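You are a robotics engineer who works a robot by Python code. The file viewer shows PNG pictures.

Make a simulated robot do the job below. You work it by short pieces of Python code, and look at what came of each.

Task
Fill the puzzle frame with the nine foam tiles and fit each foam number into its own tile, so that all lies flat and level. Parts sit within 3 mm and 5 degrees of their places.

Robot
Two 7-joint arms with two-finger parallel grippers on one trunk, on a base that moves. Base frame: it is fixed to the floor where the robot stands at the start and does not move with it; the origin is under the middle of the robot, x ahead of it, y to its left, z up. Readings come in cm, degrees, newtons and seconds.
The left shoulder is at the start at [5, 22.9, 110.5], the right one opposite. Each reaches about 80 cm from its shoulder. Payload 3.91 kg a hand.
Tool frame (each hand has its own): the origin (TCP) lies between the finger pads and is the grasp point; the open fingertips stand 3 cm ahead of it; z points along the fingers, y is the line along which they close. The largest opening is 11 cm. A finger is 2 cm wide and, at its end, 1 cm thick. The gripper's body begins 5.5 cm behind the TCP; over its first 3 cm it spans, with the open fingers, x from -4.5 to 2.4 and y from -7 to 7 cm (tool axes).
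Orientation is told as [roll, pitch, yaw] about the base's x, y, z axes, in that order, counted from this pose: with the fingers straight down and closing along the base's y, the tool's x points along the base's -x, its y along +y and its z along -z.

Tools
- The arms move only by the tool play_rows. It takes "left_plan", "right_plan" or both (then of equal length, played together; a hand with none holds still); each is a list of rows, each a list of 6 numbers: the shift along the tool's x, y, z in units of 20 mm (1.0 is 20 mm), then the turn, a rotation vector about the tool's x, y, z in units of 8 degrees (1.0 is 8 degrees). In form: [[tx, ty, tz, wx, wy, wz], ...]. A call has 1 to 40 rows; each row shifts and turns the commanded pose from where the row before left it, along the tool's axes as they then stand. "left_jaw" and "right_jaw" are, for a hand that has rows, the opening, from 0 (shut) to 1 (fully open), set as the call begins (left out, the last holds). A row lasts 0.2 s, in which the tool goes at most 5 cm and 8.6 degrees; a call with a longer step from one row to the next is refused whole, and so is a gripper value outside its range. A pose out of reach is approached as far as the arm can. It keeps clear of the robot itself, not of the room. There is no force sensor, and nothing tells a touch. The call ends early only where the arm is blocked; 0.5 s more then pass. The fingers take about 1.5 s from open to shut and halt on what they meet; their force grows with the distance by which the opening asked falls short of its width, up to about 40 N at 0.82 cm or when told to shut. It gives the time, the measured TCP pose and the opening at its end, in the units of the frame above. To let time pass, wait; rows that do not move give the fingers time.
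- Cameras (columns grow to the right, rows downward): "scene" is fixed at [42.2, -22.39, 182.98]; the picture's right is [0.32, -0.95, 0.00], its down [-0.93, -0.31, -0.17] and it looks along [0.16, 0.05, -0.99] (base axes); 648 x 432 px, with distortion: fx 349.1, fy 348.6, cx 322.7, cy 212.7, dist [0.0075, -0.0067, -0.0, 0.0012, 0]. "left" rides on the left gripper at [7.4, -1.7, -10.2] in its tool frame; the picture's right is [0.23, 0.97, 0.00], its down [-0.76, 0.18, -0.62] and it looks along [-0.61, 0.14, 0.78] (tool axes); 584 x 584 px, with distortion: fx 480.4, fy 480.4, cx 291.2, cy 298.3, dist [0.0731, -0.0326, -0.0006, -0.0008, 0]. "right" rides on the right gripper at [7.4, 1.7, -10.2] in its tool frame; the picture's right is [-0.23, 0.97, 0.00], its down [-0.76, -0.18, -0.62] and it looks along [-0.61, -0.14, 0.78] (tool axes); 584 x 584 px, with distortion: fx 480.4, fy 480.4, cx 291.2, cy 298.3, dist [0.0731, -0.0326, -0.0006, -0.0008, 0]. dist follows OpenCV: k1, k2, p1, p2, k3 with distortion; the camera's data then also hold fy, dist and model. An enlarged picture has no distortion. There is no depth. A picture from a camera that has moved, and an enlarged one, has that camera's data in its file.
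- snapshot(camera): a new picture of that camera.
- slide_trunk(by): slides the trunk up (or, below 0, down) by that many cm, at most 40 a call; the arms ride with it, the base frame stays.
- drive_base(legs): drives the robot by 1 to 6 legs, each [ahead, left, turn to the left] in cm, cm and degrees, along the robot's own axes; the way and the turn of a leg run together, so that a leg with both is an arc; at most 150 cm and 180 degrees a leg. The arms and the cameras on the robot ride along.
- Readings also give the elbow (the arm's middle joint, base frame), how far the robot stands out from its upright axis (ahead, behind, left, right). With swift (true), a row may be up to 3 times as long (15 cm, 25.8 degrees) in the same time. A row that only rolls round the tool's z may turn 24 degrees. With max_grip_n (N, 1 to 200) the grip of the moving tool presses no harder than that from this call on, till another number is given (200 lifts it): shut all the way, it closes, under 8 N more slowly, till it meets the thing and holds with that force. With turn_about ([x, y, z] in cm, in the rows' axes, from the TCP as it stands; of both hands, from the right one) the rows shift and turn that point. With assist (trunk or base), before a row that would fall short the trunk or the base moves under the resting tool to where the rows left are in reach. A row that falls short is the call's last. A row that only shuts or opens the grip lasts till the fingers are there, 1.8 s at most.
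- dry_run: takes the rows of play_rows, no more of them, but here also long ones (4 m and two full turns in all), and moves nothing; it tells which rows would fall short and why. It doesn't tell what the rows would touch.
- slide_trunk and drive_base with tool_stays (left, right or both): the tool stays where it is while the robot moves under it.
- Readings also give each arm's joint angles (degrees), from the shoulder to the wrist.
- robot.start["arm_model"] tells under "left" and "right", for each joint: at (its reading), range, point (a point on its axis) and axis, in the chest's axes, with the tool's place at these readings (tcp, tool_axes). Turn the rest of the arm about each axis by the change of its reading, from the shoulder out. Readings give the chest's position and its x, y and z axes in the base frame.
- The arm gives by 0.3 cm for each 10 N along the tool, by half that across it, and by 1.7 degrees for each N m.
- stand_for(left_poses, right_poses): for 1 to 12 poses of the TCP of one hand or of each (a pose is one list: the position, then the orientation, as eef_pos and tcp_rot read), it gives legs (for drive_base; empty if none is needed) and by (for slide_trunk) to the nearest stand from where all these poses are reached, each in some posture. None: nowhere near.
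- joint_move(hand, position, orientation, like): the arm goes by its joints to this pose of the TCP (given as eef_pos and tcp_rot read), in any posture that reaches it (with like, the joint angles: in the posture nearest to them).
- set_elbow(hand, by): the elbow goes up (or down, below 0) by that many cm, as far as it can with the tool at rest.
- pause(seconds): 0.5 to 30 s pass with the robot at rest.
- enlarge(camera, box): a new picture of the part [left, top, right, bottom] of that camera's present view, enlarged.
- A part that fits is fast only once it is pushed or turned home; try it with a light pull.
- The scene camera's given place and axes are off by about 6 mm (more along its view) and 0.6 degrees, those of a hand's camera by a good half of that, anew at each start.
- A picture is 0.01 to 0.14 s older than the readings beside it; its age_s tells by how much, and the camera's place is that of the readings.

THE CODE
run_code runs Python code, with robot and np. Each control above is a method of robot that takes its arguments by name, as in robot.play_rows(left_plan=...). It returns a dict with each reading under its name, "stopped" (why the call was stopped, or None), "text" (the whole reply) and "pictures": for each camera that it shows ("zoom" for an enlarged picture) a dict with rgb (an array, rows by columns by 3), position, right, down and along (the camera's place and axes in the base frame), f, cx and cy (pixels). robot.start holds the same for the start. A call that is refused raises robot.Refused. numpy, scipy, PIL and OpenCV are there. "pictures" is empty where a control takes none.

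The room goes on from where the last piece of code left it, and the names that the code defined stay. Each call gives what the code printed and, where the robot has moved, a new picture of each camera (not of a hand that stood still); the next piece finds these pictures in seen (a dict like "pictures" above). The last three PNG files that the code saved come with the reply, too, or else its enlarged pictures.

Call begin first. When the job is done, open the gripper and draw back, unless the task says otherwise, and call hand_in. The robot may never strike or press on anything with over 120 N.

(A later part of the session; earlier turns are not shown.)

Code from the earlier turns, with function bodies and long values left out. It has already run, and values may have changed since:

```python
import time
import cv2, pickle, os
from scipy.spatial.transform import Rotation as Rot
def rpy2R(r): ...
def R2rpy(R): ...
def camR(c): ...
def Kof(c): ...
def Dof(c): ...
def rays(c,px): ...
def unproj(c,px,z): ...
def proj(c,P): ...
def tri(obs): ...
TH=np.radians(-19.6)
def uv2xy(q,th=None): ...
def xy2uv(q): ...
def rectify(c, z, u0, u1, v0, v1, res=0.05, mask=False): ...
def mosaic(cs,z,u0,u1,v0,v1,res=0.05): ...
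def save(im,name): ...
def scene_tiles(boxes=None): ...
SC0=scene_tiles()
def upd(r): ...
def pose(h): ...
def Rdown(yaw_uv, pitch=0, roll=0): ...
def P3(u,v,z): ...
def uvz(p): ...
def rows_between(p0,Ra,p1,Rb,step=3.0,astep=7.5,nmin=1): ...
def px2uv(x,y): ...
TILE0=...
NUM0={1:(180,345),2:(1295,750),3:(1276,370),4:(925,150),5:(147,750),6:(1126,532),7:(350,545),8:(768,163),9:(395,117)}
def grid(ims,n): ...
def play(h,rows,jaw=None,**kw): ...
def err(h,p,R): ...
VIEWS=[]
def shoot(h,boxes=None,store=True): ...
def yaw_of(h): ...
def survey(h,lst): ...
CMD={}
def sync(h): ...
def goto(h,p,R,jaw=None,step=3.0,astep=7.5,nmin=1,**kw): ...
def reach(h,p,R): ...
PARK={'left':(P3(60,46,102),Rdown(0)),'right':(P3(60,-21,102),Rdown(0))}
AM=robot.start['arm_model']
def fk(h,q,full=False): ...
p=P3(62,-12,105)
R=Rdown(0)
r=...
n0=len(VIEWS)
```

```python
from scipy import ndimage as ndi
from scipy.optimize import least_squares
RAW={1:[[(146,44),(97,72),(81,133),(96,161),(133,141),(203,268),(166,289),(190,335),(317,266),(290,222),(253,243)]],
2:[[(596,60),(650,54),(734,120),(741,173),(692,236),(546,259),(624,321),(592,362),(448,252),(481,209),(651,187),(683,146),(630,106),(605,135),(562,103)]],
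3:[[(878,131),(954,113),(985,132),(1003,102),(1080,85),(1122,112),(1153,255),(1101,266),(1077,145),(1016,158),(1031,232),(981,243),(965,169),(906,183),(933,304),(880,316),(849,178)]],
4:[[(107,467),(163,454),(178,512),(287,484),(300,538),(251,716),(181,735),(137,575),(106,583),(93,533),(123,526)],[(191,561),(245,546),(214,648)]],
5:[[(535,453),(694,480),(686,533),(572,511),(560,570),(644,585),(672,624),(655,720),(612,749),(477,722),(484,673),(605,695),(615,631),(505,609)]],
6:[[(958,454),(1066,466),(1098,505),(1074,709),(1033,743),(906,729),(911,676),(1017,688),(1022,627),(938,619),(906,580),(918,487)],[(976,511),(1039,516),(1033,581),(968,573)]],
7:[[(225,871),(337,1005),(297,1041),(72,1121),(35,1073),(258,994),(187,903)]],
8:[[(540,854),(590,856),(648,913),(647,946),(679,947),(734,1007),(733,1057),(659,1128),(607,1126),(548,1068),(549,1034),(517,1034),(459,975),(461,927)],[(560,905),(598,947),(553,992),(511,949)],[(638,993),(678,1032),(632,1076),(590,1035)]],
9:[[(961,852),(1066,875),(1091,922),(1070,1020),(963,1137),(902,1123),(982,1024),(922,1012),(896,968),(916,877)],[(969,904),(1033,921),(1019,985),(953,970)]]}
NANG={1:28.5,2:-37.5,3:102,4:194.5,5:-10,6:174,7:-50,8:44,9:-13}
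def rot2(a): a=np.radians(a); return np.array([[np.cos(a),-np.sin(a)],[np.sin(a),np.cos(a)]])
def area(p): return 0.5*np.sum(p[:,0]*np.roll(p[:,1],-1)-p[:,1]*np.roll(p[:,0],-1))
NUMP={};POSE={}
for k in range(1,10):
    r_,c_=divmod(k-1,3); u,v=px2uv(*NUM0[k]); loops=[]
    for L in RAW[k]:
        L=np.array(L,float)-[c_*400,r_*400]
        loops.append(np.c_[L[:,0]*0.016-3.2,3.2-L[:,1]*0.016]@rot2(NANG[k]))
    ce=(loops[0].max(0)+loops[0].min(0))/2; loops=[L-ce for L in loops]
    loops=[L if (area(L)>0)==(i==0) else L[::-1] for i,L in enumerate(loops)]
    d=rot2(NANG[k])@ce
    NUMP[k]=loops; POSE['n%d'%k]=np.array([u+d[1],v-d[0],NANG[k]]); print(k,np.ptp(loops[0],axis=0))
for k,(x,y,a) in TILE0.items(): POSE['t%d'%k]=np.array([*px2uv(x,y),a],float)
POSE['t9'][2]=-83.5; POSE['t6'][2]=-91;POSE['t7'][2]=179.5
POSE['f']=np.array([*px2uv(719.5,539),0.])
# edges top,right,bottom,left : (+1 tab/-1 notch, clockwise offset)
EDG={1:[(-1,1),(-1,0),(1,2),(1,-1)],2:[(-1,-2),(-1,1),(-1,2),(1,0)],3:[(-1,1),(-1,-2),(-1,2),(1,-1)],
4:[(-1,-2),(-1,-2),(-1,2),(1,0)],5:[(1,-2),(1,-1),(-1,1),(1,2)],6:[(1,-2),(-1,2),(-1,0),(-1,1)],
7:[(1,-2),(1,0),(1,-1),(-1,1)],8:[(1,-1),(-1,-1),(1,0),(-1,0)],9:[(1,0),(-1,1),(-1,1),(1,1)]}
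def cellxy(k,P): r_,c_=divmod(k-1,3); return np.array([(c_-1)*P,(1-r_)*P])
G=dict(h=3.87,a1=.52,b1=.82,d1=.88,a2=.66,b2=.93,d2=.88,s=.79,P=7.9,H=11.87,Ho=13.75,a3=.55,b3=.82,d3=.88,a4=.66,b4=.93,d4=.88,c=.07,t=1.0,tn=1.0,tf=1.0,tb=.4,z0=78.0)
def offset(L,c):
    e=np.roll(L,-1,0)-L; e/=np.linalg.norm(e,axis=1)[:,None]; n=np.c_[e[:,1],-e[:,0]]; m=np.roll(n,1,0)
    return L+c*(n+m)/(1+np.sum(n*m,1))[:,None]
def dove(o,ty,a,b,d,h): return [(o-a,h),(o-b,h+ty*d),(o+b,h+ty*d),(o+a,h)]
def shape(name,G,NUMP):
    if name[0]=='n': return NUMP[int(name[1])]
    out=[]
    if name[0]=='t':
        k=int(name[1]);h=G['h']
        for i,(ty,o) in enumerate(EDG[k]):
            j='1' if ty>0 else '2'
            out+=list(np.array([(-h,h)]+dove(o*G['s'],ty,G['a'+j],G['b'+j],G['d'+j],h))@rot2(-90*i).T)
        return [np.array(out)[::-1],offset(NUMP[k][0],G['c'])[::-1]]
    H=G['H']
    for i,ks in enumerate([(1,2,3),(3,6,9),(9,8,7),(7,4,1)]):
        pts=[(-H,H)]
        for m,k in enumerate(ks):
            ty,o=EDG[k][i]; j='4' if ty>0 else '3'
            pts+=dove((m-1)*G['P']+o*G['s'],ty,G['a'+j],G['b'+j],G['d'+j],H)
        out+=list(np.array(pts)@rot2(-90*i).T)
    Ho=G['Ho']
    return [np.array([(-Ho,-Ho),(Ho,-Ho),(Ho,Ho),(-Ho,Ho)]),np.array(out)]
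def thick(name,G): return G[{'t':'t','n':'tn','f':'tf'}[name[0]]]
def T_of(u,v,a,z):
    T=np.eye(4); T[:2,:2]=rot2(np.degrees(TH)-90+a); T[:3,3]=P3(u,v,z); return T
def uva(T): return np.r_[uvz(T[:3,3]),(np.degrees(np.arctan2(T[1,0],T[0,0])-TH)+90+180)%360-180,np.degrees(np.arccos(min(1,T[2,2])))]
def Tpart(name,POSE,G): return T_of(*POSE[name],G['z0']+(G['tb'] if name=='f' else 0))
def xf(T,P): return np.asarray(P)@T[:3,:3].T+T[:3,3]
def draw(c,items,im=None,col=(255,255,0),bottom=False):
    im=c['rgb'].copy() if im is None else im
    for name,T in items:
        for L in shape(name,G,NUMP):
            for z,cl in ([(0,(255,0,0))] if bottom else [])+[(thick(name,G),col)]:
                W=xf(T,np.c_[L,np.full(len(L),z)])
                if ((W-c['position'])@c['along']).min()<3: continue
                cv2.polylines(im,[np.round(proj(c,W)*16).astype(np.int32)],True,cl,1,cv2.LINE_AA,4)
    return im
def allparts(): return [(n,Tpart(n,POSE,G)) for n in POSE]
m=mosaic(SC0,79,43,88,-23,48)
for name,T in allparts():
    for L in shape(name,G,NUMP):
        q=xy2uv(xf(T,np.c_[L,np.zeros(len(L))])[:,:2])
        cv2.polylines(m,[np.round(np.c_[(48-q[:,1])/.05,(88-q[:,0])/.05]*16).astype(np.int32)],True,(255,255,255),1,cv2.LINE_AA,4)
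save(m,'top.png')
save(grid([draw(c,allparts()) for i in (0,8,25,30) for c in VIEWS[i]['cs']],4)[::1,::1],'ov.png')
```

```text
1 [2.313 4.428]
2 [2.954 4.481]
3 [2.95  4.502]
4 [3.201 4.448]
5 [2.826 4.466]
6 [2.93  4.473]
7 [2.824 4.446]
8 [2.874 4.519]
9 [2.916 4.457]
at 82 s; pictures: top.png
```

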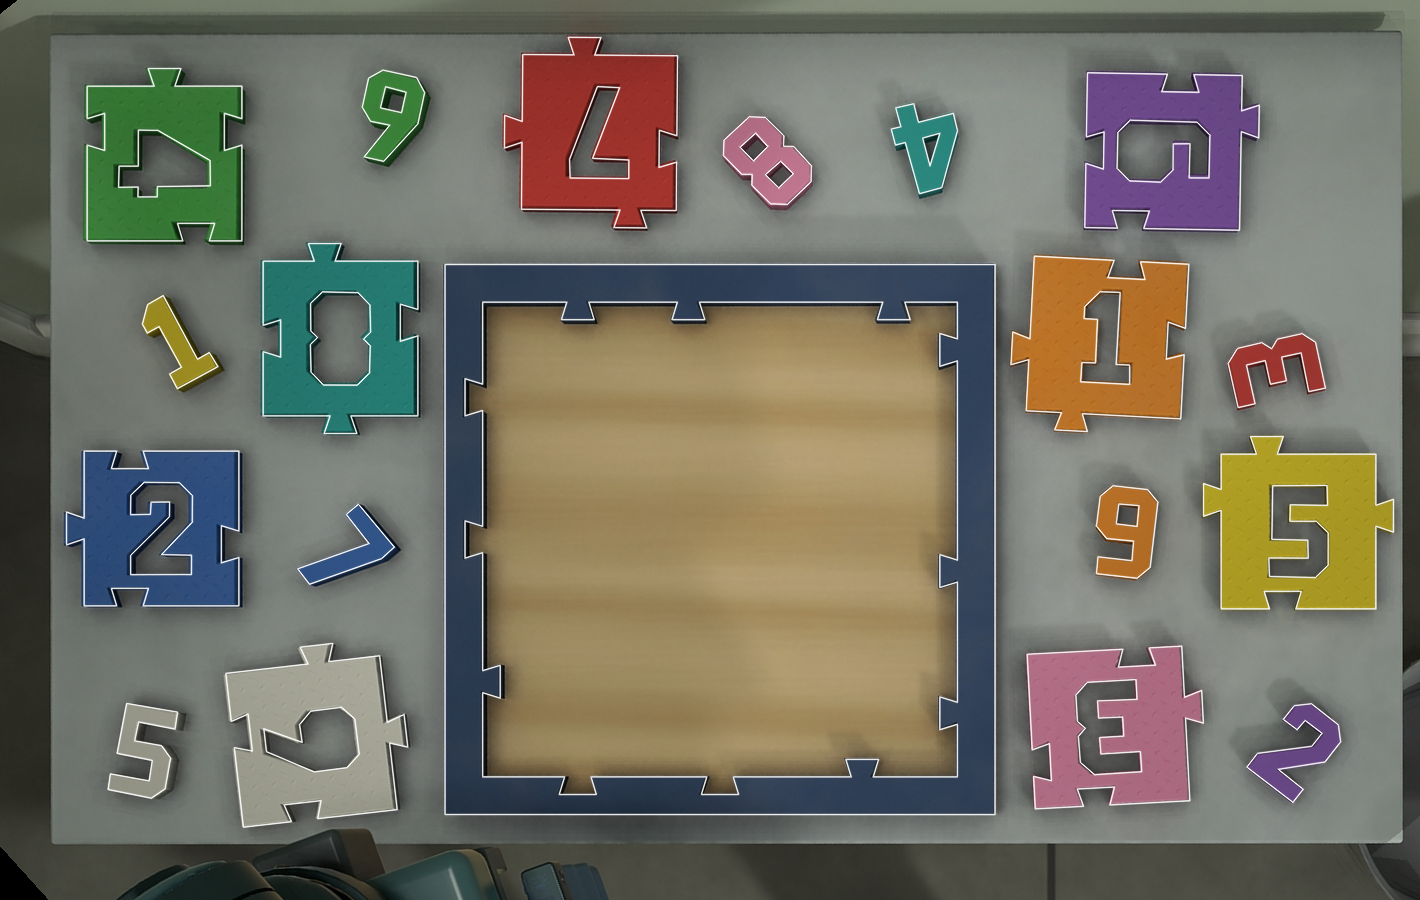

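```python
def se3(x,about=None):
    T=np.eye(4); T[:3,:3]=Rot.from_rotvec(np.radians(x[3:6])).as_matrix(); T[:3,3]=x[:3]
    if about is not None: T[:3,3]+=about-T[:3,:3]@about
    return T
def Tcam(c): T=np.eye(4); T[:3,:3]=camR(c); T[:3,3]=c['position']; return T
def Tp(p,R): T=np.eye(4); T[:3,:3]=R; T[:3,3]=p; return T
inv=np.linalg.inv
def withT(c,T):
    d=dict(c); d['position']=T[:3,3].copy(); d['right'],d['down'],d['along']=T[:3,0].copy(),T[:3,1].copy(),T[:3,2].copy(); return d
MOUNT={k:np.zeros(6) for k in('left','right','scene')}
NOM={}
for h in('left','right'):
    Ts=[inv(Tp(*v['pose']))@Tcam(v['cs'][0]) for v in VIEWS if v['h']==h]
    T=np.eye(4); T[:3,3]=np.mean([t[:3,3] for t in Ts],0); T[:3,:3]=Rot.from_matrix([t[:3,:3] for t in Ts]).mean().as_matrix(); NOM[h]=T
    print(h,T,np.std([t[:3,3] for t in Ts],0))
def TCT(h): return NOM[h]@se3(MOUNT[h])     # camera in tool frame
def viewT(v):
    T=Tcam(v['cs'][0])@se3(MOUNT[v['h']])
    if 'dx' in v: T=se3(v['dx'],v['pose'][0])@T
    return T
def vcams(v): T=viewT(v); return [withT(c,T) for c in v['cs']]
def gripmask(h,c,w):
    m=np.zeros(c['rgb'].shape[:2],np.uint8)
    if h=='scene': return m
    ct=withT(c,TCT(h))
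    for s in(1,-1):
        pts=[(x*e,s*(w/2+y),z) for e in(1,-1) for x,y,z in[(1.2,-.15,3.15),(1.2,1.2,3.15),(1.3,2.0,1.5),(1.6,3.2,-2),(1.5,-.15,-5),(1.6,3.2,-5)]]
        cv2.fillConvexPoly(m,cv2.convexHull(np.round(proj(ct,pts)).astype(np.int32)),1)
    ln=[(-60,310),(650,428),(650,700),(-60,700)] if h=='left' else [(-60,411),(650,292),(650,700),(-60,700)]
    q=(np.array(ln)-[291.2,298.3])/480.4*c['f']+[c['cx'],c['cy']]
    cv2.fillConvexPoly(m,np.round(q).astype(np.int32),1)
    return m
COL={'orange':(190,115,35),'blue':(45,80,140),'pink':(190,110,140),'green':(55,130,50),'yellow':(175,155,30),'purple':(105,62,140),'red':(155,45,40),'teal':(35,125,115),'white':(165,162,145),'navy':(42,58,92)}
CN=dict(t1='orange',t2='blue',t3='pink',t4='green',t5='yellow',t6='purple',t7='red',t8='teal',t9='white',n1='yellow',n2='purple',n3='red',n4='teal',n5='white',n6='orange',n7='blue',n8='pink',n9='green',f='navy')
def chrom(x): x=np.asarray(x,float)+2; return x/x.sum(-1,keepdims=True)
RAST={}
def raster(name):
    if name not in RAST:
        n=1500 if name=='f' else 550
        m=np.zeros((n,n),np.uint8)
        cv2.fillPoly(m,[np.round((L/0.02+n/2)*16).astype(np.int32) for L in shape(name,G,NUMP)],1,cv2.LINE_8,4)
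        RAST[name]=(ndi.distance_transform_edt(1-m)-ndi.distance_transform_edt(m))*0.02
    return RAST[name]
def sdf(name,q):
    m=raster(name); n=len(m); i=np.clip(np.round(q[...,:2]/0.02+n/2).astype(int),0,n-1); return m[i[...,1],i[...,0]]
def hits(name,T,W,C,sign=1,marg=0.0,skip=0.0):
    # does the ray from W towards C (sign 1) or away (sign -1) pass through the part
    Ti=inv(T); w=xf(Ti,W); d=sign*(xf(Ti,C[None])-w); t=thick(name,G); out=np.zeros(len(W),bool)
    for z in np.linspace(0.02,t-0.02,9):
        s=(z-w[:,2])/d[:,2]; q=w+d*s[:,None]
        out|=(s*np.linalg.norm(d,axis=1)>skip)&(sdf(name,q)<marg)
    return out
def edge_samples(name,sp=0.25,cm=0.13):
    I=[];J=[];F=[];o=0
    Ls=shape(name,G,NUMP)
    for L in Ls:
        for i in range(len(L)):
            j=(i+1)%len(L); l=np.linalg.norm(L[j]-L[i]); n=max(1,int((l-2*cm)/sp)+1)
            for f in (np.linspace(cm/l,1-cm/l,n) if n>1 else [0.5]): I.append(o+i);J.append(o+j);F.append(f)
        o+=len(L)
    return np.vstack(Ls),np.array(I),np.array(J),np.array(F)
def profiles(c,p,n,W,tang=2):
    s=np.arange(-W-4,W+4.01,0.5); t=np.c_[-n[:,1],n[:,0]]; acc=0
    if 'flt' not in c: img=c['rgb'].astype(np.float32)
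    for k in range(-tang,tang+1):
        q=(p+t*k*1.3)[:,None,:]+s[None,:,None]*n[:,None,:]
        acc=acc+cv2.remap(img,q[...,0].astype(np.float32),q[...,1].astype(np.float32),cv2.INTER_LINEAR,borderMode=cv2.BORDER_REPLICATE)
    return s,acc/(2*tang+1)
def measure(c,name,T,items,mask,win=0.3,sp=0.25,bgtest=True,only=None):
    V,I,J,F=edge_samples(name,sp); t=thick(name,G); C=np.array(c['position'])
    q=V[I]+(V[J]-V[I])*F[:,None]; e=V[J]-V[I]; e/=np.linalg.norm(e,axis=1)[:,None]; nr=np.c_[e[:,1],-e[:,0]]
    Cl=xf(inv(T),C[None])[0]; facing=np.sum((Cl[:2]-q)*nr,1)>0
    lev=np.where(facing,0,1); W=xf(T,np.c_[q,lev*t]); dep=(W-C)@c['along']
    ok=dep>4
    if only is not None: ok&=only(q,lev,I)
    if not ok.any(): return None
    p=proj(c,W); H_,W_=mask.shape
    ok&=(p[:,0]>6)&(p[:,1]>6)&(p[:,0]<W_-7)&(p[:,1]<H_-7)
    if name=='f': ok&=~((I<4)&facing)
    if ok.sum()<2: return None
    ix=np.where(ok)[0]; q,e,nr,lev,W,p,dep,I,J=[a[ix] for a in(q,e,nr,lev,W,p,dep,I,J)]
    ok=mask[p[:,1].astype(int),p[:,0].astype(int)]==0
    Wo=xf(T,np.c_[q+nr*0.12,lev*t])
    for n2,T2 in items:
        if np.linalg.norm(T2[:3,3]-T[:3,3])>(24 if 'f' in(name,n2) else 14): continue
        ok&=~hits(n2,T2,Wo,C,1,0.03)
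        if n2==name or bgtest: ok&=~hits(n2,T2,Wo,C,-1,0.03)
    if ok.sum()<1: return None
    ix=np.where(ok)[0]; q,e,nr,lev,W,p,dep,I,J=[a[ix] for a in(q,e,nr,lev,W,p,dep,I,J)]
    pe=proj(c,xf(T,np.c_[q+e*0.05,lev*t]))-p; pe/=np.linalg.norm(pe,axis=1)[:,None]; n=np.c_[-pe[:,1],pe[:,0]]
    n*=np.sign(np.sum((proj(c,xf(T,np.c_[q+nr*0.05,lev*t]))-p)*n,1))[:,None]
    Wp=max(2,int(np.ceil(win*c['f']/np.median(dep)))); s,pr=profiles(c,p,n,Wp)
    ch=chrom(pr); dv=chrom(COL[CN[name]])-chrom((120,128,125) if name!='f' else (150,135,105)); dv/=np.linalg.norm(dv)
    f=ch@dv
    if CN[name]=='white': f=2*f+0.12*np.log(pr.sum(-1)+10)*(lev[:,None]-0.3*(1-lev[:,None]))
    g=ndi.gaussian_filter1d(-f,2.2,axis=1,order=1)*2
    gw=g*np.exp(-0.5*(s/(Wp*1.0))**2); gw[:,:8]=-1; gw[:,-8:]=-1
    k=gw.argmax(1); r=np.arange(len(k)); a,b,d=g[r,k-1],g[r,k],g[r,k+1]
    off=s[k]+0.5*np.clip(0.5*(a-d)/np.minimum(a-2*b+d,-1e-9),-1,1)
    # refine: half-way crossing in colour
    A=pr[r,k-6];B=pr[r,k+6]; D=B-A; seg=pr[r[:,None],k[:,None]+np.arange(-5,6)]
    al=np.einsum('nkc,nc->nk',seg-A[:,None],D)/(np.sum(D*D,1)[:,None]+1e-6)
    off2=s[k]+2.75-0.5*np.clip(al,-.15,1.15).sum(1)
    off=np.where(np.abs(off2-off)<1.5,off2,off)
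    good=(b>0.008)&(b>=a)&(b>=d)
    pm=p+n*off[:,None]
    if not good.any(): return None
    dc=np.c_[(pm[:,0]-c['cx'])/c['f'],(pm[:,1]-c['cy'])/c['f'],np.ones(len(pm))]
    return dict(name=name,I=I[good],J=J[good],lev=lev[good],d=dc[good],px=pm[good],p0=p[good],g=b[good],off=(off*dep/c['f'])[good],dep=dep[good])
def show(c,ms,items,mask=None):
    im=draw(c,items,bottom=False)
    if mask is not None: im[mask>0]=im[mask>0]//2+np.array([60,0,60],np.uint8)
    for m in ms:
        for x,l in zip(m['px'],m['lev']): cv2.circle(im,(int(x[0]*16),int(x[1]*16)),24,(255,255,255) if l else (255,0,0),-1,cv2.LINE_AA,4)
    return im
def measure_view(v,items,win,names=None,pics=None,**kw):
    out=[]
    for c in vcams(v):
        mk=gripmask(v['h'],c,v['w']); ms=[measure(c,n,T,items,mk,win,**kw) for n,T in items if names is None or n in names]; ms=[m for m in ms if m]
        out+=ms
        if pics is not None: pics.append(show(c,ms,items,mk))
    return out
pics=[];t=time.time()
for i in(0,9,26): measure_view(VIEWS[i],allparts(),0.6,pics=pics)
print(time.time()-t); save(grid(pics,3),'ov.png')
```

```text
left [[  0.228  -0.762  -0.607   7.388]
 [  0.974   0.178   0.142  -1.787]
 [ -0.     -0.623   0.782 -10.1  ]
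 [  0.      0.      0.      1.   ]] [0.12  0.13  0.073]
right [[ -0.228  -0.761  -0.607   7.319]
 [  0.974  -0.178  -0.142   1.781]
 [ -0.     -0.624   0.782 -10.127]
 [  0.      0.      0.      1.   ]] [0.113 0.112 0.074]
2.167818069458008
at 82 s; pictures: ov.png
```

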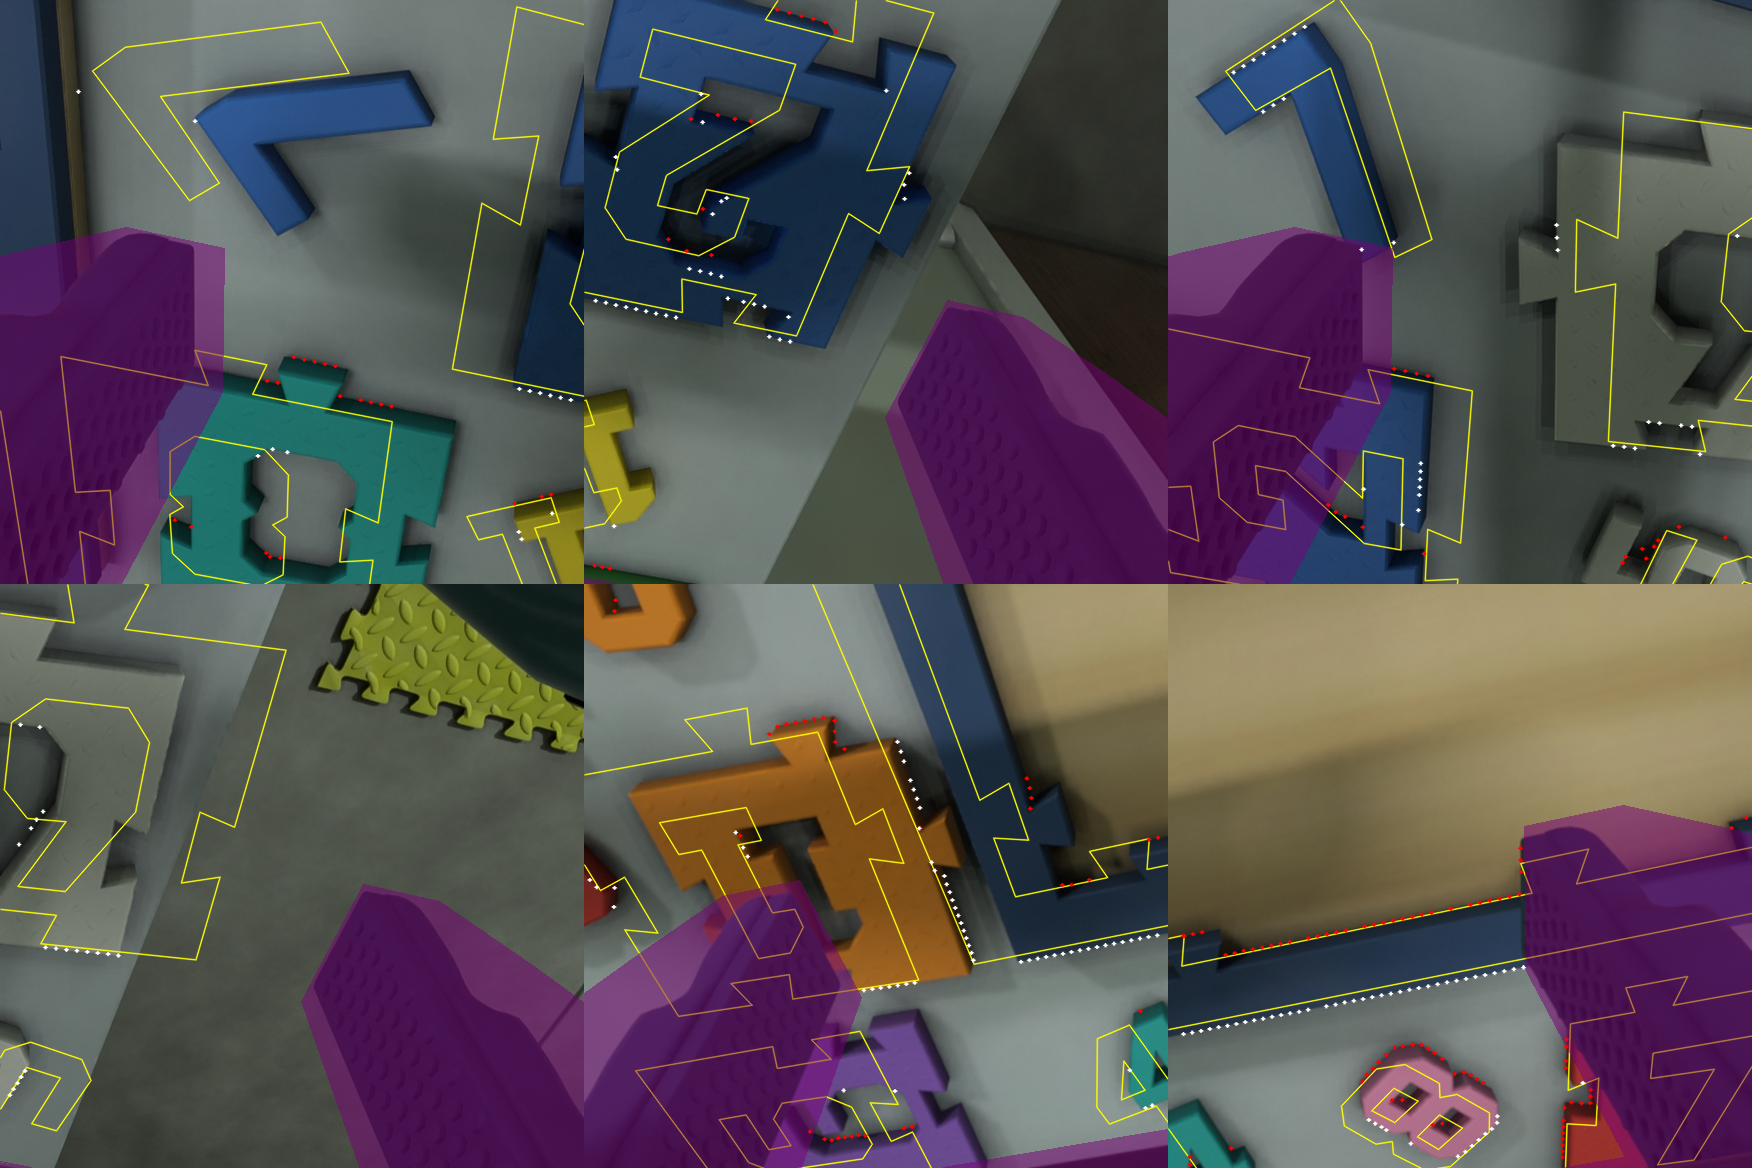

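```python
def interior(name,sp=0.35):
    g=np.arange(-14,14,sp); q=np.stack(np.meshgrid(g,g),-1).reshape(-1,2)
    if name!='f': q=q[np.abs(q).max(1)<5.3]
    else: q=q[::3]
    return q[sdf(name,q)<-0.05]
pts=[];cols=[]
for n,T in allparts():
    if CN[n]=='white': continue
    q=interior(n); pts.append(xf(T,np.c_[q,np.full(len(q),0.6)])); cols+= [chrom(COL[CN[n]])]*len(q)
pts=np.vstack(pts);cols=np.array(cols)
pre=[]
for v in VIEWS:
    for c in v['cs']:
        pre.append((v['h'],c,chrom(cv2.GaussianBlur(c['rgb'],(0,0),3)).astype(np.float32),gripmask(v['h'],c,11),Tcam(c)))
ctr=P3(62,12,79)
def score(x,hs=('left','right'),mt=np.zeros(6)):
    W=xf(se3([*x[:3],0,0,x[3]],ctr),ctr+(pts-ctr)*[1+x[4]/100,1+x[4]/100,1]); s=0;n=0
    for h,c,ch,mk,T in pre:
        if h not in hs: continue
        T=T@se3(mt); q=(W-T[:3,3])@T[:3,:3]; z=np.maximum(q[:,2],1e-3); X=q[:,0]/z*c['f']+c['cx'];Y=q[:,1]/z*c['f']+c['cy']
        k=(q[:,2]>3)&(X>0)&(X<583)&(Y>0)&(Y<583); X=X[k].astype(int);Y=Y[k].astype(int); k2=mk[Y,X]==0
        d=np.linalg.norm(ch[Y,X]-cols[k],axis=1)[k2]; s+=np.exp(-(d/0.09)**2).sum(); n+=k2.sum()
    return -s/n
from scipy.optimize import minimize
t=time.time()
best=min(((score([a,b,c_,0,0]),a,b,c_) for a in(-1,0,1) for b in(0,1,2) for c_ in(-2,-1,0)))
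print(best,time.time()-t)
x0=np.array([*best[1:],0,0.]); res=minimize(score,x0,method='Nelder-Mead',options=dict(initial_simplex=np.vstack([x0,x0+np.eye(5)*0.5]),xatol=0.03,fatol=1e-3,maxfev=300)); print(res.x,res.fun,time.time()-t)
```

```text
(np.float64(-0.6822817066039829), 1, 1, -1) 0.8421905040740967
[ 1.732  0.631 -2.434 -0.44   2.5  ] -0.8577116284292106 4.423814296722412
at 82 s; pictures: none, as the robot has not moved
```

```python
x=res.x; sc=1+x[4]/100; Tg=se3([*x[:3],0,0,x[3]],ctr)
old={n:T[:3,3]+[0,0,1 if n!='f' else .6] for n,T in allparts()}
for n in POSE:
    p=xf(Tg,(ctr+(P3(*POSE[n][:2],79)-ctr)*sc)[None])[0]; POSE[n]=np.array([*uvz(p)[:2],POSE[n][2]+x[3]])
for k in G:
    if k not in('z0','t','tn','tf','tb'): G[k]*=sc
G['z0']=78+x[2]; NUMP={k:[L*sc for L in v] for k,v in NUMP.items()}; RAST.clear()
new={n:T[:3,3]+[0,0,1 if n!='f' else .6] for n,T in allparts()}
c=SC0[0]
f_=lambda m: np.r_[(proj(withT(c,Tcam(c)@se3(m)),list(new.values()))-proj(c,list(old.values()))).ravel()/2,m[:3]/.6,m[3:]/.6]
MOUNT['scene']=least_squares(f_,np.zeros(6)).x; print(MOUNT['scene'])
SV=dict(h='scene',cs=SC0,w=0,pose=(np.zeros(3),np.eye(3)))
ALLV=VIEWS+[SV]
for v in VIEWS: v['dx']=np.zeros(6)
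import scipy.sparse as sps
def BA(win,shapes=True,iters=3,sig=0.012,scale=0.03,verbose=True):
    global NUMP
    items=allparts(); names=[n for n,_ in items]
    nv={n:sum(len(L) for L in shape(n,G,NUMP)) for n in names}; vo=dict(zip(names,np.cumsum([0]+[nv[n] for n in names])))
    A=[];B=[];LV=[];D=[];VI=[];OB=[];WT=[]
    for i,v in enumerate(ALLV):
        for m in measure_view(v,items,win):
            A.append(m['I']+vo[m['name']]);B.append(m['J']+vo[m['name']]);LV.append(m['lev']);D.append(m['d']);VI.append(np.full(len(m['I']),i));OB.append(np.full(len(m['I']),names.index(m['name'])))
            WT.append(np.full(len(m['I']),(0.5 if v['h']=='scene' else 1)*(0.5 if CN[m['name']]=='white' else 1)))
    A,B,LV,D,VI,OB,WT=[np.concatenate(a) for a in(A,B,LV,D,VI,OB,WT)]
    keys=list(G) if shapes else ['z0','t','tn','tf','tb']
    def pack(): return np.r_[[G[k] for k in keys],np.concatenate([POSE[n] for n in names]),MOUNT['left'],MOUNT['right'],MOUNT['scene'],np.concatenate([v['dx'] for v in VIEWS]),np.concatenate([L.ravel() for k in NUMP for L in NUMP[k]]) if shapes else []]
    o1=len(keys);o2=o1+3*len(names);o3=o2+18;o4=o3+6*len(VIEWS)
    def unpack(x):
        g=dict(G); g.update(zip(keys,x[:o1])); ps={n:x[o1+3*i:o1+3*i+3] for i,n in enumerate(names)}
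        nm=NUMP
        if shapes:
            nm={};o=o4
            for k in NUMP:
                nm[k]=[]
                for L in NUMP[k]: nm[k].append(x[o:o+L.size].reshape(-1,2)); o+=L.size
        return g,ps,nm
    T0=[Tcam(v['cs'][0]) for v in ALLV]
    def world(x):
        g,ps,nm=unpack(x); out=[[],[]]
        for n in names:
            V=np.vstack(shape(n,g,nm)); T=Tpart(n,ps,g)
            for l in(0,1): out[l].append(xf(T,np.c_[V,np.full(len(V),l*thick(n,g))]))
        return np.array([np.vstack(o) for o in out])
    def cams(x):
        mt={h:se3(x[o2+6*i:o2+6*i+6]) for i,h in enumerate(('left','right','scene'))}
        return np.array([(se3(x[o3+6*i:o3+6*i+6],v['pose'][0]) if v['h']!='scene' else np.eye(4))@T0[i]@mt[v['h']] for i,v in enumerate(ALLV)])
    def resid(Wd,Tc,k=slice(None)):
        a=Wd[LV[k],A[k]]; e=Wd[LV[k],B[k]]-a; T=Tc[VI[k]]; d=np.einsum('nij,nj->ni',T[:,:3,:3],D[k]); n=np.cross(e,d); n/=np.linalg.norm(n,axis=1)[:,None]
        return np.sum((T[:,:3,3]-a)*n,1)
    x=pack(); xp=x.copy(); xp[o2:o4]=0
    ps=np.full(len(x),3.); ps[:o1]=0.3; ps[o2:o2+12]=.4; ps[o2+12:o3]=.8; ps[o3:o4]=np.tile([.08,.08,.08,.15,.15,.15],len(VIEWS)); ps[o4:]=0.05
    ps[keys.index('z0')]=3
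    for it in range(iters):
        Wd=world(x);Tc=cams(x); r=resid(Wd,Tc); rows=[];cs=[];vals=[]
        for j in range(len(x)):
            y=x.copy(); y[j]+=1e-4
            if o2<=j<o4:
                T2=cams(y) if j<o3 else Tc.copy()
                if j>=o3: i=(j-o3)//6; T2[i]=se3(y[o3+6*i:o3+6*i+6],ALLV[i]['pose'][0])@T0[i]@se3(y[o2+(0 if ALLV[i]['h']=='left' else 6):][:6])
                k=np.where((np.abs(T2-Tc).max((1,2))>1e-12)[VI])[0]; dr=resid(Wd,T2,k)-r[k]
            else:
                W2=world(y); ch=np.abs(W2-Wd).max((0,2))>1e-12; k=np.where(ch[A]|ch[B])[0]; dr=resid(W2,Tc,k)-r[k]
            rows.append(k);cs.append(np.full(len(k),j));vals.append(dr/1e-4)
        Jm=sps.csr_matrix((np.concatenate(vals),(np.concatenate(rows),np.concatenate(cs))),shape=(len(r),len(x)))
        dx=np.zeros(len(x))
        for inner in range(6):
            rr=r+Jm@dx; w=WT/(1+(rr/scale)**2)/(sig*3)**2
            Hh=(Jm.T@sps.diags(w)@Jm).toarray()+np.diag(1/ps**2)
            dx=-np.linalg.solve(Hh,Jm.T@(w*r)+(x-xp)/ps**2)
        x=x+dx
    r=resid(world(x),cams(x))
    g,p_,nm=unpack(x); G.update({k:float(v) for k,v in g.items()}); POSE.update({n:a.copy() for n,a in p_.items()}); NUMP={k:[L.copy() for L in v] for k,v in nm.items()}; RAST.clear()
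    for i,h in enumerate(('left','right','scene')): MOUNT[h]=x[o2+6*i:o2+6*i+6].copy()
    for i,v in enumerate(VIEWS): v['dx']=x[o3+6*i:o3+6*i+6].copy()
    if verbose:
        print('n',len(r),'med',np.median(np.abs(r)),'frac<.03',np.mean(np.abs(r)<.03)); print({k:round(v,3) for k,v in G.items()}); print(MOUNT); print('dx std',np.std([v['dx'] for v in VIEWS],0))
    return dict(r=r,VI=VI,OB=OB,LV=LV,A=A,names=names,vo=vo,sd=np.sqrt(np.diag(inv(Hh))),keys=keys)
t=time.time(); out=BA(0.6,False,2,sig=0.05,scale=0.15); print(time.time()-t)
out=BA(0.35,False,2,sig=0.03,scale=0.08); print(time.time()-t)
```

```text
[-0.031 -0.588  0.16   0.329  0.051  0.411]
n 21995 med 0.01661178850463285 frac<.03 0.7223459877244829
{'h': 3.967, 'a1': 0.533, 'b1': 0.841, 'd1': 0.902, 'a2': 0.677, 'b2': 0.953, 'd2': 0.902, 's': 0.81, 'P': 8.098, 'H': 12.167, 'Ho': 14.094, 'a3': 0.564, 'b3': 0.841, 'd3': 0.902, 'a4': 0.677, 'b4': 0.953, 'd4': 0.902, 'c': 0.072, 't': 0.895, 'tn': 0.91, 'tf': 0.913, 'tb': 0.832, 'z0': 75.497}
{'left': array([ 0.039, -0.031,  0.352, -0.068,  0.339, -0.157]), 'right': array([ 0.109,  0.038, -0.118,  0.096,  0.296, -0.022]), 'scene': array([ 0.347, -1.008, -0.346,  0.066, -0.104,  0.158])}
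dx std [0.079 0.112 0.049 0.094 0.061 0.07 ]
9.144014596939087
n 23859 med 0.014578430957060462 frac<.03 0.7664193805272643
{'h': 3.967, 'a1': 0.533, 'b1': 0.841, 'd1': 0.902, 'a2': 0.677, 'b2': 0.953, 'd2': 0.902, 's': 0.81, 'P': 8.098, 'H': 12.167, 'Ho': 14.094, 'a3': 0.564, 'b3': 0.841, 'd3': 0.902, 'a4': 0.677, 'b4': 0.953, 'd4': 0.902, 'c': 0.072, 't': 0.898, 'tn': 0.919, 'tf': 0.908, 'tb': 0.866, 'z0': 75.502}
{'left': array([ 0.04 , -0.025,  0.339, -0.078,  0.353, -0.166]), 'right': array([ 0.106,  0.069, -0.132,  0.125,  0.301, -0.029]), 'scene': array([ 0.466, -1.02 , -0.398,  0.058, -0.163,  0.147])}
dx std [0.093 0.129 0.057 0.101 0.074 0.077]
19.201674699783325
at 82 s; pictures: none, as the robot has not moved
```

```python
out=BA(0.25,True,2,sig=0.015,scale=0.04)
out=BA(0.15,True,2,sig=0.012,scale=0.025)
print(dict(zip(out['keys'],np.round(out['sd'],3))))
for n in POSE: print(n,POSE[n],np.median(np.abs(out['r'][out['OB']==out['names'].index(n)])).round(4))
print([round(float(np.median(np.abs(out['r'][out['VI']==i]))),3) for i in range(len(ALLV))])
pics=[]
for i in(0,9,26): measure_view(VIEWS[i],allparts(),0.15,pics=pics)
save(grid(pics,3),'ov.png')
for k in NUMP: print(k,[np.round(L,2).tolist() for L in NUMP[k]][0])
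```

```text
n 23240 med 0.007657490512101961 frac<.03 0.8913511187607573
{'h': 3.947, 'a1': 0.539, 'b1': 0.839, 'd1': 0.896, 'a2': 0.654, 'b2': 0.956, 'd2': 0.897, 's': 0.8, 'P': 7.983, 'H': 11.998, 'Ho': 13.969, 'a3': 0.534, 'b3': 0.856, 'd3': 0.898, 'a4': 0.637, 'b4': 0.949, 'd4': 0.905, 'c': 0.065, 't': 0.864, 'tn': 0.865, 'tf': 0.762, 'tb': 0.973, 'z0': 75.769}
{'left': array([-0.01 ,  0.026,  0.276, -0.039,  0.402, -0.177]), 'right': array([ 0.145,  0.13 , -0.186,  0.188,  0.267, -0.022]), 'scene': array([ 0.197, -1.063,  0.305,  0.088, -0.049,  0.15 ])}
dx std [0.063 0.062 0.058 0.062 0.071 0.058]
n 21928 med 0.006789199067815943 frac<.03 0.8983947464429041
{'h': 3.946, 'a1': 0.536, 'b1': 0.839, 'd1': 0.896, 'a2': 0.654, 'b2': 0.958, 'd2': 0.898, 's': 0.8, 'P': 7.982, 'H': 11.996, 'Ho': 13.967, 'a3': 0.536, 'b3': 0.855, 'd3': 0.897, 'a4': 0.638, 'b4': 0.946, 'd4': 0.903, 'c': 0.066, 't': 0.866, 'tn': 0.861, 'tf': 0.764, 'tb': 0.971, 'z0': 75.773}
{'left': array([-0.014,  0.029,  0.275, -0.035,  0.41 , -0.177]), 'right': array([ 0.147,  0.128, -0.19 ,  0.18 ,  0.262, -0.02 ]), 'scene': array([ 0.123, -1.091,  0.283,  0.074, -0.013,  0.151])}
dx std [0.064 0.063 0.06  0.065 0.067 0.056]
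{'h': np.float64(0.003), 'a1': np.float64(0.005), 'b1': np.float64(0.004), 'd1': np.float64(0.002), 'a2': np.float64(0.004), 'b2': np.float64(0.005), 'd2': np.float64(0.002), 's': np.float64(0.001), 'P': np.float64(0.006), 'H': np.float64(0.008), 'Ho': np.float64(0.01), 'a3': np.float64(0.008), 'b3': np.float64(0.007), 'd3': np.float64(0.003), 'a4': np.float64(0.009), 'b4': np.float64(0.012), 'd4': np.float64(0.005), 'c': np.float64(0.002), 't': np.float64(0.004), 'tn': np.float64(0.005), 'tf': np.float64(0.008), 'tb': np.float64(0.007), 'z0': np.float64(0.266)}
n1 [72.707 41.033 28.451] 0.0056
n2 [ 51.621 -16.334 -37.712] 0.0116
n3 [ 71.06  -15.285 102.441] 0.0047
n4 [ 82.552   2.426 194.944] 0.0072
n5 [ 51.663  42.615 -11.764] 0.0097
n6 [ 62.778  -7.527 172.505] 0.0069
n7 [ 61.721  32.429 -50.16 ] 0.0054
n8 [81.758 10.71  43.253] 0.0098
n9 [ 84.059  30.014 -14.582] 0.0057
t4 [ 81.756  41.684 -90.613] 0.007
t8 [72.825 32.664 -0.078] 0.0057
t2 [63.074 41.852 -0.037] 0.0064
t9 [ 52.165  34.166 -83.231] 0.0128
t7 [ 83.335  19.356 179.206] 0.0048
t6 [ 82.279  -9.497 -91.123] 0.0093
t1 [72.776 -6.636 -3.08 ] 0.0061
t5 [ 62.789 -16.405  -0.093] 0.0095
t3 [ 52.825  -6.598 182.888] 0.0085
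f [62.326 13.035 -0.079] 0.0053
[0.004, 0.004, 0.005, 0.003, 0.005, 0.005, 0.006, 0.007, 0.006, 0.006, 0.006, 0.006, 0.006, 0.008, 0.005, 0.007, 0.008, 0.007, 0.006, 0.007, 0.005, 0.004, 0.006, 0.006, 0.006, 0.004, 0.006, 0.006, 0.006, 0.008, 0.006, 0.005, 0.007, 0.006, 0.007, 0.005, 0.009, 0.01, 0.006, 0.005, 0.013]
1 [[0.59, 2.29], [-0.31, 2.27], [-1.08, 1.48], [-1.08, 0.92], [-0.39, 0.91], [-0.39, -1.4], [-1.09, -1.41], [-1.08, -2.27], [1.29, -2.27], [1.28, -1.4], [0.59, -1.4]]
2 [[-1.5, 0.83], [-0.6, 0.81], [-0.62, 1.41], [0.5, 1.41], [0.5, 0.59], [-1.49, -1.42], [-1.5, -2.28], [1.47, -2.28], [1.48, -1.41], [-0.14, -1.41], [1.48, 0.31], [1.48, 1.68], [0.89, 2.28], [-0.87, 2.28], [-1.48, 1.68]]
3 [[0.87, 2.29], [-1.49, 2.28], [-1.49, 1.42], [0.51, 1.42], [0.52, 0.43], [-0.68, 0.43], [-0.68, -0.43], [0.51, -0.43], [0.52, -1.42], [-1.47, -1.42], [-1.48, -2.27], [0.88, -2.27], [1.49, -1.67], [1.48, -0.4], [1.08, 0.01], [1.48, 0.42], [1.47, 1.7]]
4 [[1.16, -1.27], [1.68, -1.3], [1.68, -0.42], [1.17, -0.42], [1.17, 2.28], [-0.0, 2.27], [-1.59, -0.32], [-1.59, -1.29], [0.2, -1.27], [0.21, -2.28], [1.18, -2.28]]
5 [[-1.38, -0.39], [0.51, -0.38], [0.52, -1.38], [-1.48, -1.41], [-1.44, -2.28], [0.87, -2.28], [1.49, -1.71], [1.49, -0.09], [0.88, 0.51], [-0.5, 0.49], [-0.5, 1.4], [1.38, 1.42], [1.39, 2.3], [-1.39, 2.29]]
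6 [[1.48, -1.68], [1.48, -0.1], [0.88, 0.49], [-0.52, 0.49], [-0.52, 1.38], [1.17, 1.42], [1.18, 2.29], [-0.89, 2.28], [-1.49, 1.68], [-1.48, -1.68], [-0.89, -2.28], [0.88, -2.28]]
7 [[-1.5, 1.4], [0.41, 1.4], [-0.98, -2.29], [0.1, -2.29], [1.48, 1.4], [1.48, 2.29], [-1.5, 2.28]]
8 [[-0.88, 2.28], [-1.47, 1.7], [-1.48, 0.41], [-1.07, 0.0], [-1.48, -0.4], [-1.48, -1.69], [-0.9, -2.27], [0.9, -2.28], [1.49, -1.69], [1.48, -0.41], [1.07, 0.01], [1.48, 0.41], [1.48, 1.69], [0.9, 2.28]]
9 [[-1.49, 1.68], [-1.49, 0.1], [-0.9, -0.5], [0.14, -0.48], [-0.8, -2.3], [0.28, -2.29], [1.47, 0.06], [1.49, 1.67], [0.91, 2.28], [-0.88, 2.28]]
at 82 s; pictures: ov.png
```

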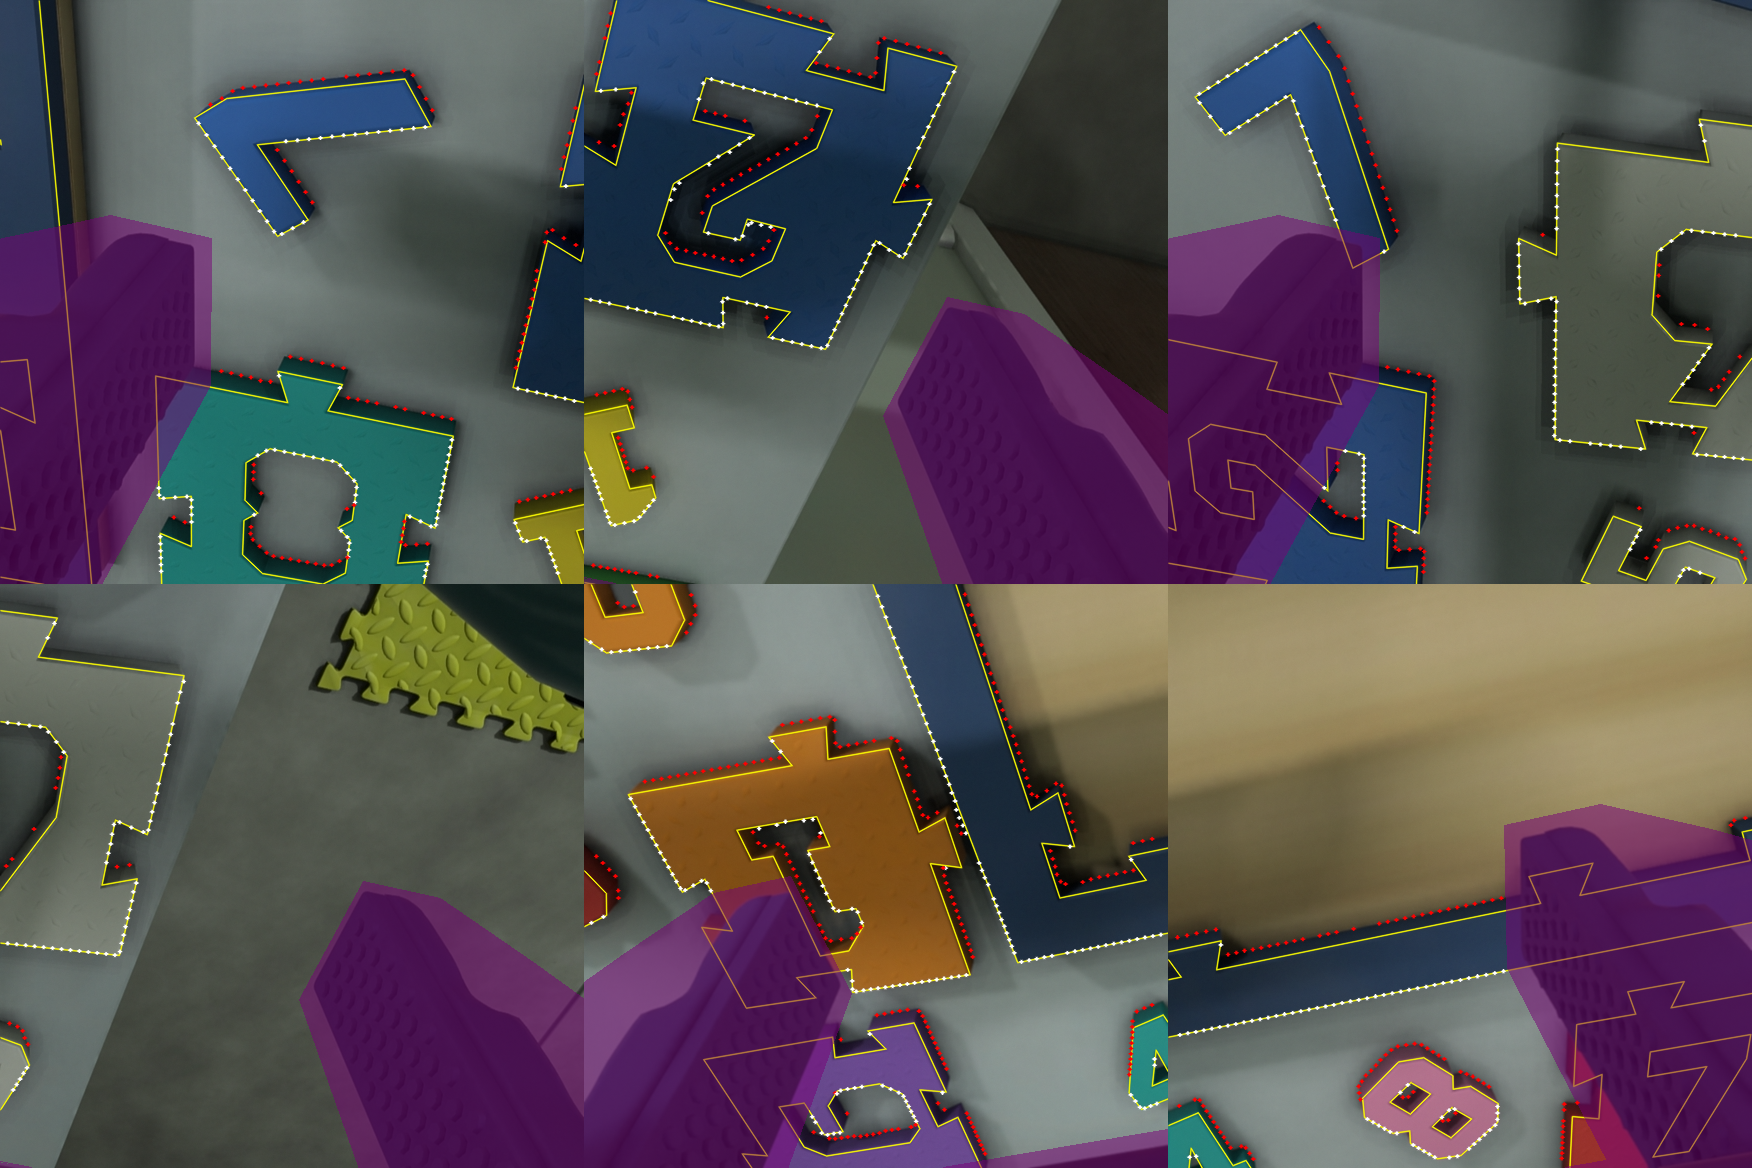

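```python
def toolpose(T):
    R=T[:3,:3]; x=-R[:,0]; yaw=np.degrees(np.arctan2(x[1],x[0])-TH); z=R[:,2]
    return np.r_[uvz(T[:3,3]),yaw,np.degrees(xy2uv(z[:2]))]
for v in VIEWS:
    T=viewT(v)@inv(TCT(v['h'])); Tn=Tcam(v['cs'][0])@inv(NOM[v['h']])
    print(v['h'][0],toolpose(T),'| read-vis',(toolpose(Tp(*v['pose']))-toolpose(T)).round(2),'| cam-vis',(toolpose(Tn)-toolpose(T)).round(2))
```

```text
l [61.666 38.014 88.998  0.037  0.126 -0.105] | read-vis [-0.1   0.05 -0.04  0.06 -0.03  0.1 ] | cam-vis [ 0.04  0.   -0.02 -0.05 -0.07  0.02]
l [68.124 35.819 91.123 -0.256 -0.28  -0.027] | read-vis [ 0.03  0.12  0.07  0.06 -0.02  0.03] | cam-vis [-0.01 -0.03  0.02 -0.    0.04 -0.01]
l [76.    36.989 89.901 -0.226  0.012 -0.207] | read-vis [-0.02 -0.08 -0.06  0.03  0.09  0.11] | cam-vis [ 0.03 -0.07 -0.03 -0.07  0.05 -0.04]
l [76.996 22.05  90.032  0.243  0.02   0.241] | read-vis [-0.07  0.   -0.06  0.06 -0.02  0.06] | cam-vis [ 0.09 -0.    0.07 -0.03  0.04 -0.04]
l [68.21  19.056 92.085 -0.209  0.041 -0.078] | read-vis [-0.15 -0.03  0.04  0.01 -0.04 -0.12] | cam-vis [-0.03 -0.11 -0.01 -0.11  0.08 -0.08]
l [52.083 20.009 90.884  0.301  0.486 -0.141] | read-vis [-0.2   0.09  0.09 -0.   -0.19 -0.06] | cam-vis [-0.04 -0.03 -0.03  0.12 -0.18 -0.04]
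l [ 56.243  25.803  96.027 -35.346  -0.225   0.027] | read-vis [-0.05  0.06 -0.02 -0.05 -0.16  0.12] | cam-vis [-0.08  0.01  0.04  0.03  0.03 -0.03]
l [53.952 32.881 96.853  0.437  0.372 -0.105] | read-vis [-0.12  0.19  0.04  0.06 -0.07  0.01] | cam-vis [-0.04 -0.01 -0.05  0.   -0.12  0.09]
l [53.935 35.774 92.01  45.148  0.068  0.067] | read-vis [-0.13  0.09 -0.05 -0.05 -0.07  0.07] | cam-vis [-0.09  0.03  0.04 -0.05 -0.01  0.01]
l [52.464 30.793 88.99  90.263  0.25   0.089] | read-vis [ 0.06  0.19 -0.07  0.04 -0.05  0.01] | cam-vis [-0.01  0.13 -0.1   0.02 -0.06  0.08]
l [60.864 29.873 88.989 90.033  0.055 -0.016] | read-vis [-0.04  0.08 -0.09 -0.03  0.04  0.22] | cam-vis [ 0.    0.08  0.04 -0.02  0.12  0.06]
l [71.85  29.945 92.047 90.02  -0.082  0.053] | read-vis [-0.07  0.    0.06 -0.02  0.18  0.15] | cam-vis [ 0.03 -0.03 -0.05  0.    0.03  0.09]
l [77.91  32.943 88.998 90.034 -0.043  0.023] | read-vis [-0.    0.14 -0.05 -0.03  0.14  0.08] | cam-vis [-0.   -0.14 -0.04 -0.09 -0.01  0.01]
l [ 69.808  29.867  95.001 135.137   0.255  -0.117] | read-vis [-0.11  0.18 -0.02  0.06  0.1  -0.09] | cam-vis [ 0.12  0.08  0.01  0.01  0.01 -0.1 ]
l [ 67.901  33.87   88.981 180.143   0.206  -0.037] | read-vis [ 0.02  0.23 -0.   -0.14  0.09  0.04] | cam-vis [-0.03  0.01 -0.06  0.09  0.13  0.01]
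l [ 57.946  35.664  90.845 180.22    0.272   0.013] | read-vis [ 0.06  0.19  0.05 -0.12  0.03 -0.01] | cam-vis [-0.05 -0.08  0.07  0.03 -0.03 -0.05]
l [ 55.926  23.909  97.918 135.403   0.069   0.102] | read-vis [ 0.    0.19  0.2   0.1  -0.14  0.11] | cam-vis [-0.04 -0.1   0.14  0.    0.06 -0.02]
l [61.979 19.939 91.996 90.066 -0.048  0.05 ] | read-vis [ 0.05  0.09 -0.06 -0.07 -0.05  0.15] | cam-vis [-0.12 -0.01 -0.01 -0.03 -0.01  0.12]
l [70.003 27.085 86.007 45.21   0.181 -0.256] | read-vis [-0.07  0.02 -0.03 -0.01 -0.04 -0.03] | cam-vis [-0.03  0.05 -0.02  0.06 -0.05 -0.  ]
r [ 55.01  -12.08   94.903  -0.012  -0.106  -0.178] | read-vis [-0.09  0.05 -0.    0.01  0.01  0.08] | cam-vis [ 0.01 -0.01  0.06  0.06  0.01  0.03]
r [ 61.994 -12.189  89.928   0.042  -0.012  -0.006] | read-vis [ 0.03  0.03 -0.03 -0.04 -0.09  0.01] | cam-vis [-0.04 -0.08 -0.02  0.05  0.08 -0.02]
r [69.956 -9.113 90.997  0.055 -0.08   0.021] | read-vis [ 0.02  0.07 -0.08 -0.06 -0.02 -0.02] | cam-vis [-0.02  0.06 -0.01  0.03  0.11  0.06]
r [76.922 -9.102 89.947  0.153 -0.198  0.07 ] | read-vis [-0.1   0.03 -0.05 -0.05  0.2   0.03] | cam-vis [ 0.    0.01 -0.04 -0.07 -0.02 -0.08]
r [52.907 -0.121 90.94   0.036  0.081  0.011] | read-vis [-0.13  0.03 -0.01  0.06 -0.18  0.09] | cam-vis [ 0.05 -0.02  0.02 -0.02 -0.09 -0.12]
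r [76.89  -3.119 90.001  0.051 -0.292 -0.008] | read-vis [-0.01  0.13 -0.01 -0.05 -0.01 -0.09] | cam-vis [ 0.07  0.   -0.03 -0.05  0.04  0.12]
r [76.857  6.946 89.973 -0.001 -0.151 -0.085] | read-vis [-0.04  0.11 -0.09  0.   -0.05 -0.02] | cam-vis [-0.02  0.03 -0.03 -0.07  0.02  0.09]
r [67.853  4.891 92.002 -0.051  0.043  0.058] | read-vis [-0.04  0.02  0.12  0.05  0.06  0.04] | cam-vis [ 0.08  0.09 -0.05  0.03  0.02  0.02]
r [56.062 -2.106 95.916 34.908  0.169 -0.015] | read-vis [-0.13  0.16  0.   -0.01  0.13  0.1 ] | cam-vis [ 0.02  0.   -0.06 -0.06  0.    0.05]
r [ 53.983  -9.054  92.065 -44.904   0.116  -0.077] | read-vis [-0.11  0.01 -0.02  0.   -0.05  0.15] | cam-vis [-0.02  0.    0.05  0.03  0.06  0.02]
r [ 52.506  -4.01   88.875 -90.127  -0.018  -0.118] | read-vis [-0.09 -0.04  0.07 -0.17 -0.18  0.22] | cam-vis [-0.14 -0.05  0.01 -0.05 -0.17  0.16]
r [ 61.024  -3.961  88.987 -89.878  -0.319   0.028] | read-vis [-0.06 -0.06  0.06 -0.02 -0.18 -0.03] | cam-vis [-0.12  0.09  0.01 -0.02 -0.02  0.01]
r [ 72.074  -4.122  92.005 -89.922  -0.379   0.014] | read-vis [-0.08 -0.06 -0.01  0.12  0.18 -0.02] | cam-vis [ 0.05 -0.01 -0.14 -0.    0.08  0.05]
r [ 77.914  -3.102  89.023 -89.933  -0.415   0.009] | read-vis [-0.1   0.06  0.06  0.13  0.21 -0.01] | cam-vis [ 0.03 -0.06 -0.03  0.08  0.07  0.03]
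r [ 78.897   9.046  89.009 -89.997  -0.236  -0.096] | read-vis [-0.01 -0.06 -0.14  0.1   0.04 -0.  ] | cam-vis [ 0.14 -0.02 -0.01 -0.02 -0.03  0.06]
r [  69.99    -3.907   95.032 -134.998    0.094    0.005] | read-vis [-0.07 -0.1  -0.    0.1  -0.17  0.07] | cam-vis [ 0.11 -0.04  0.06  0.01 -0.11  0.06]
r [ 68.078  -8.089  88.95  179.901   0.071   0.235] | read-vis [-0.2  -0.02 -0.05 -0.1  -0.07 -0.04] | cam-vis [ 0.02  0.03 -0.1  -0.11 -0.04  0.  ]
r [ 58.098 -11.06   91.025 179.996   0.257   0.208] | read-vis [-0.12  0.09  0.02  0.   -0.06 -0.01] | cam-vis [ 0.04 -0.    0.1   0.08  0.05  0.04]
r [  56.048    1.903   98.063 -134.957   -0.038   -0.078] | read-vis [-0.07  0.02 -0.05 -0.04 -0.1   0.08] | cam-vis [-0.07  0.15  0.03 -0.    0.01 -0.01]
r [ 62.016   4.888  91.954 -89.87    0.043   0.2  ] | read-vis [-0.04  0.07  0.11 -0.03 -0.04 -0.  ] | cam-vis [ 0.01  0.08  0.12  0.08  0.01 -0.06]
r [ 69.962  -1.196  85.994 -45.07    0.056  -0.057] | read-vis [-0.17 -0.    0.09 -0.03  0.01 -0.01] | cam-vis [ 0.06 -0.01  0.07 -0.    0.   -0.01]
at 82 s; pictures: none, as the robot has not moved
```

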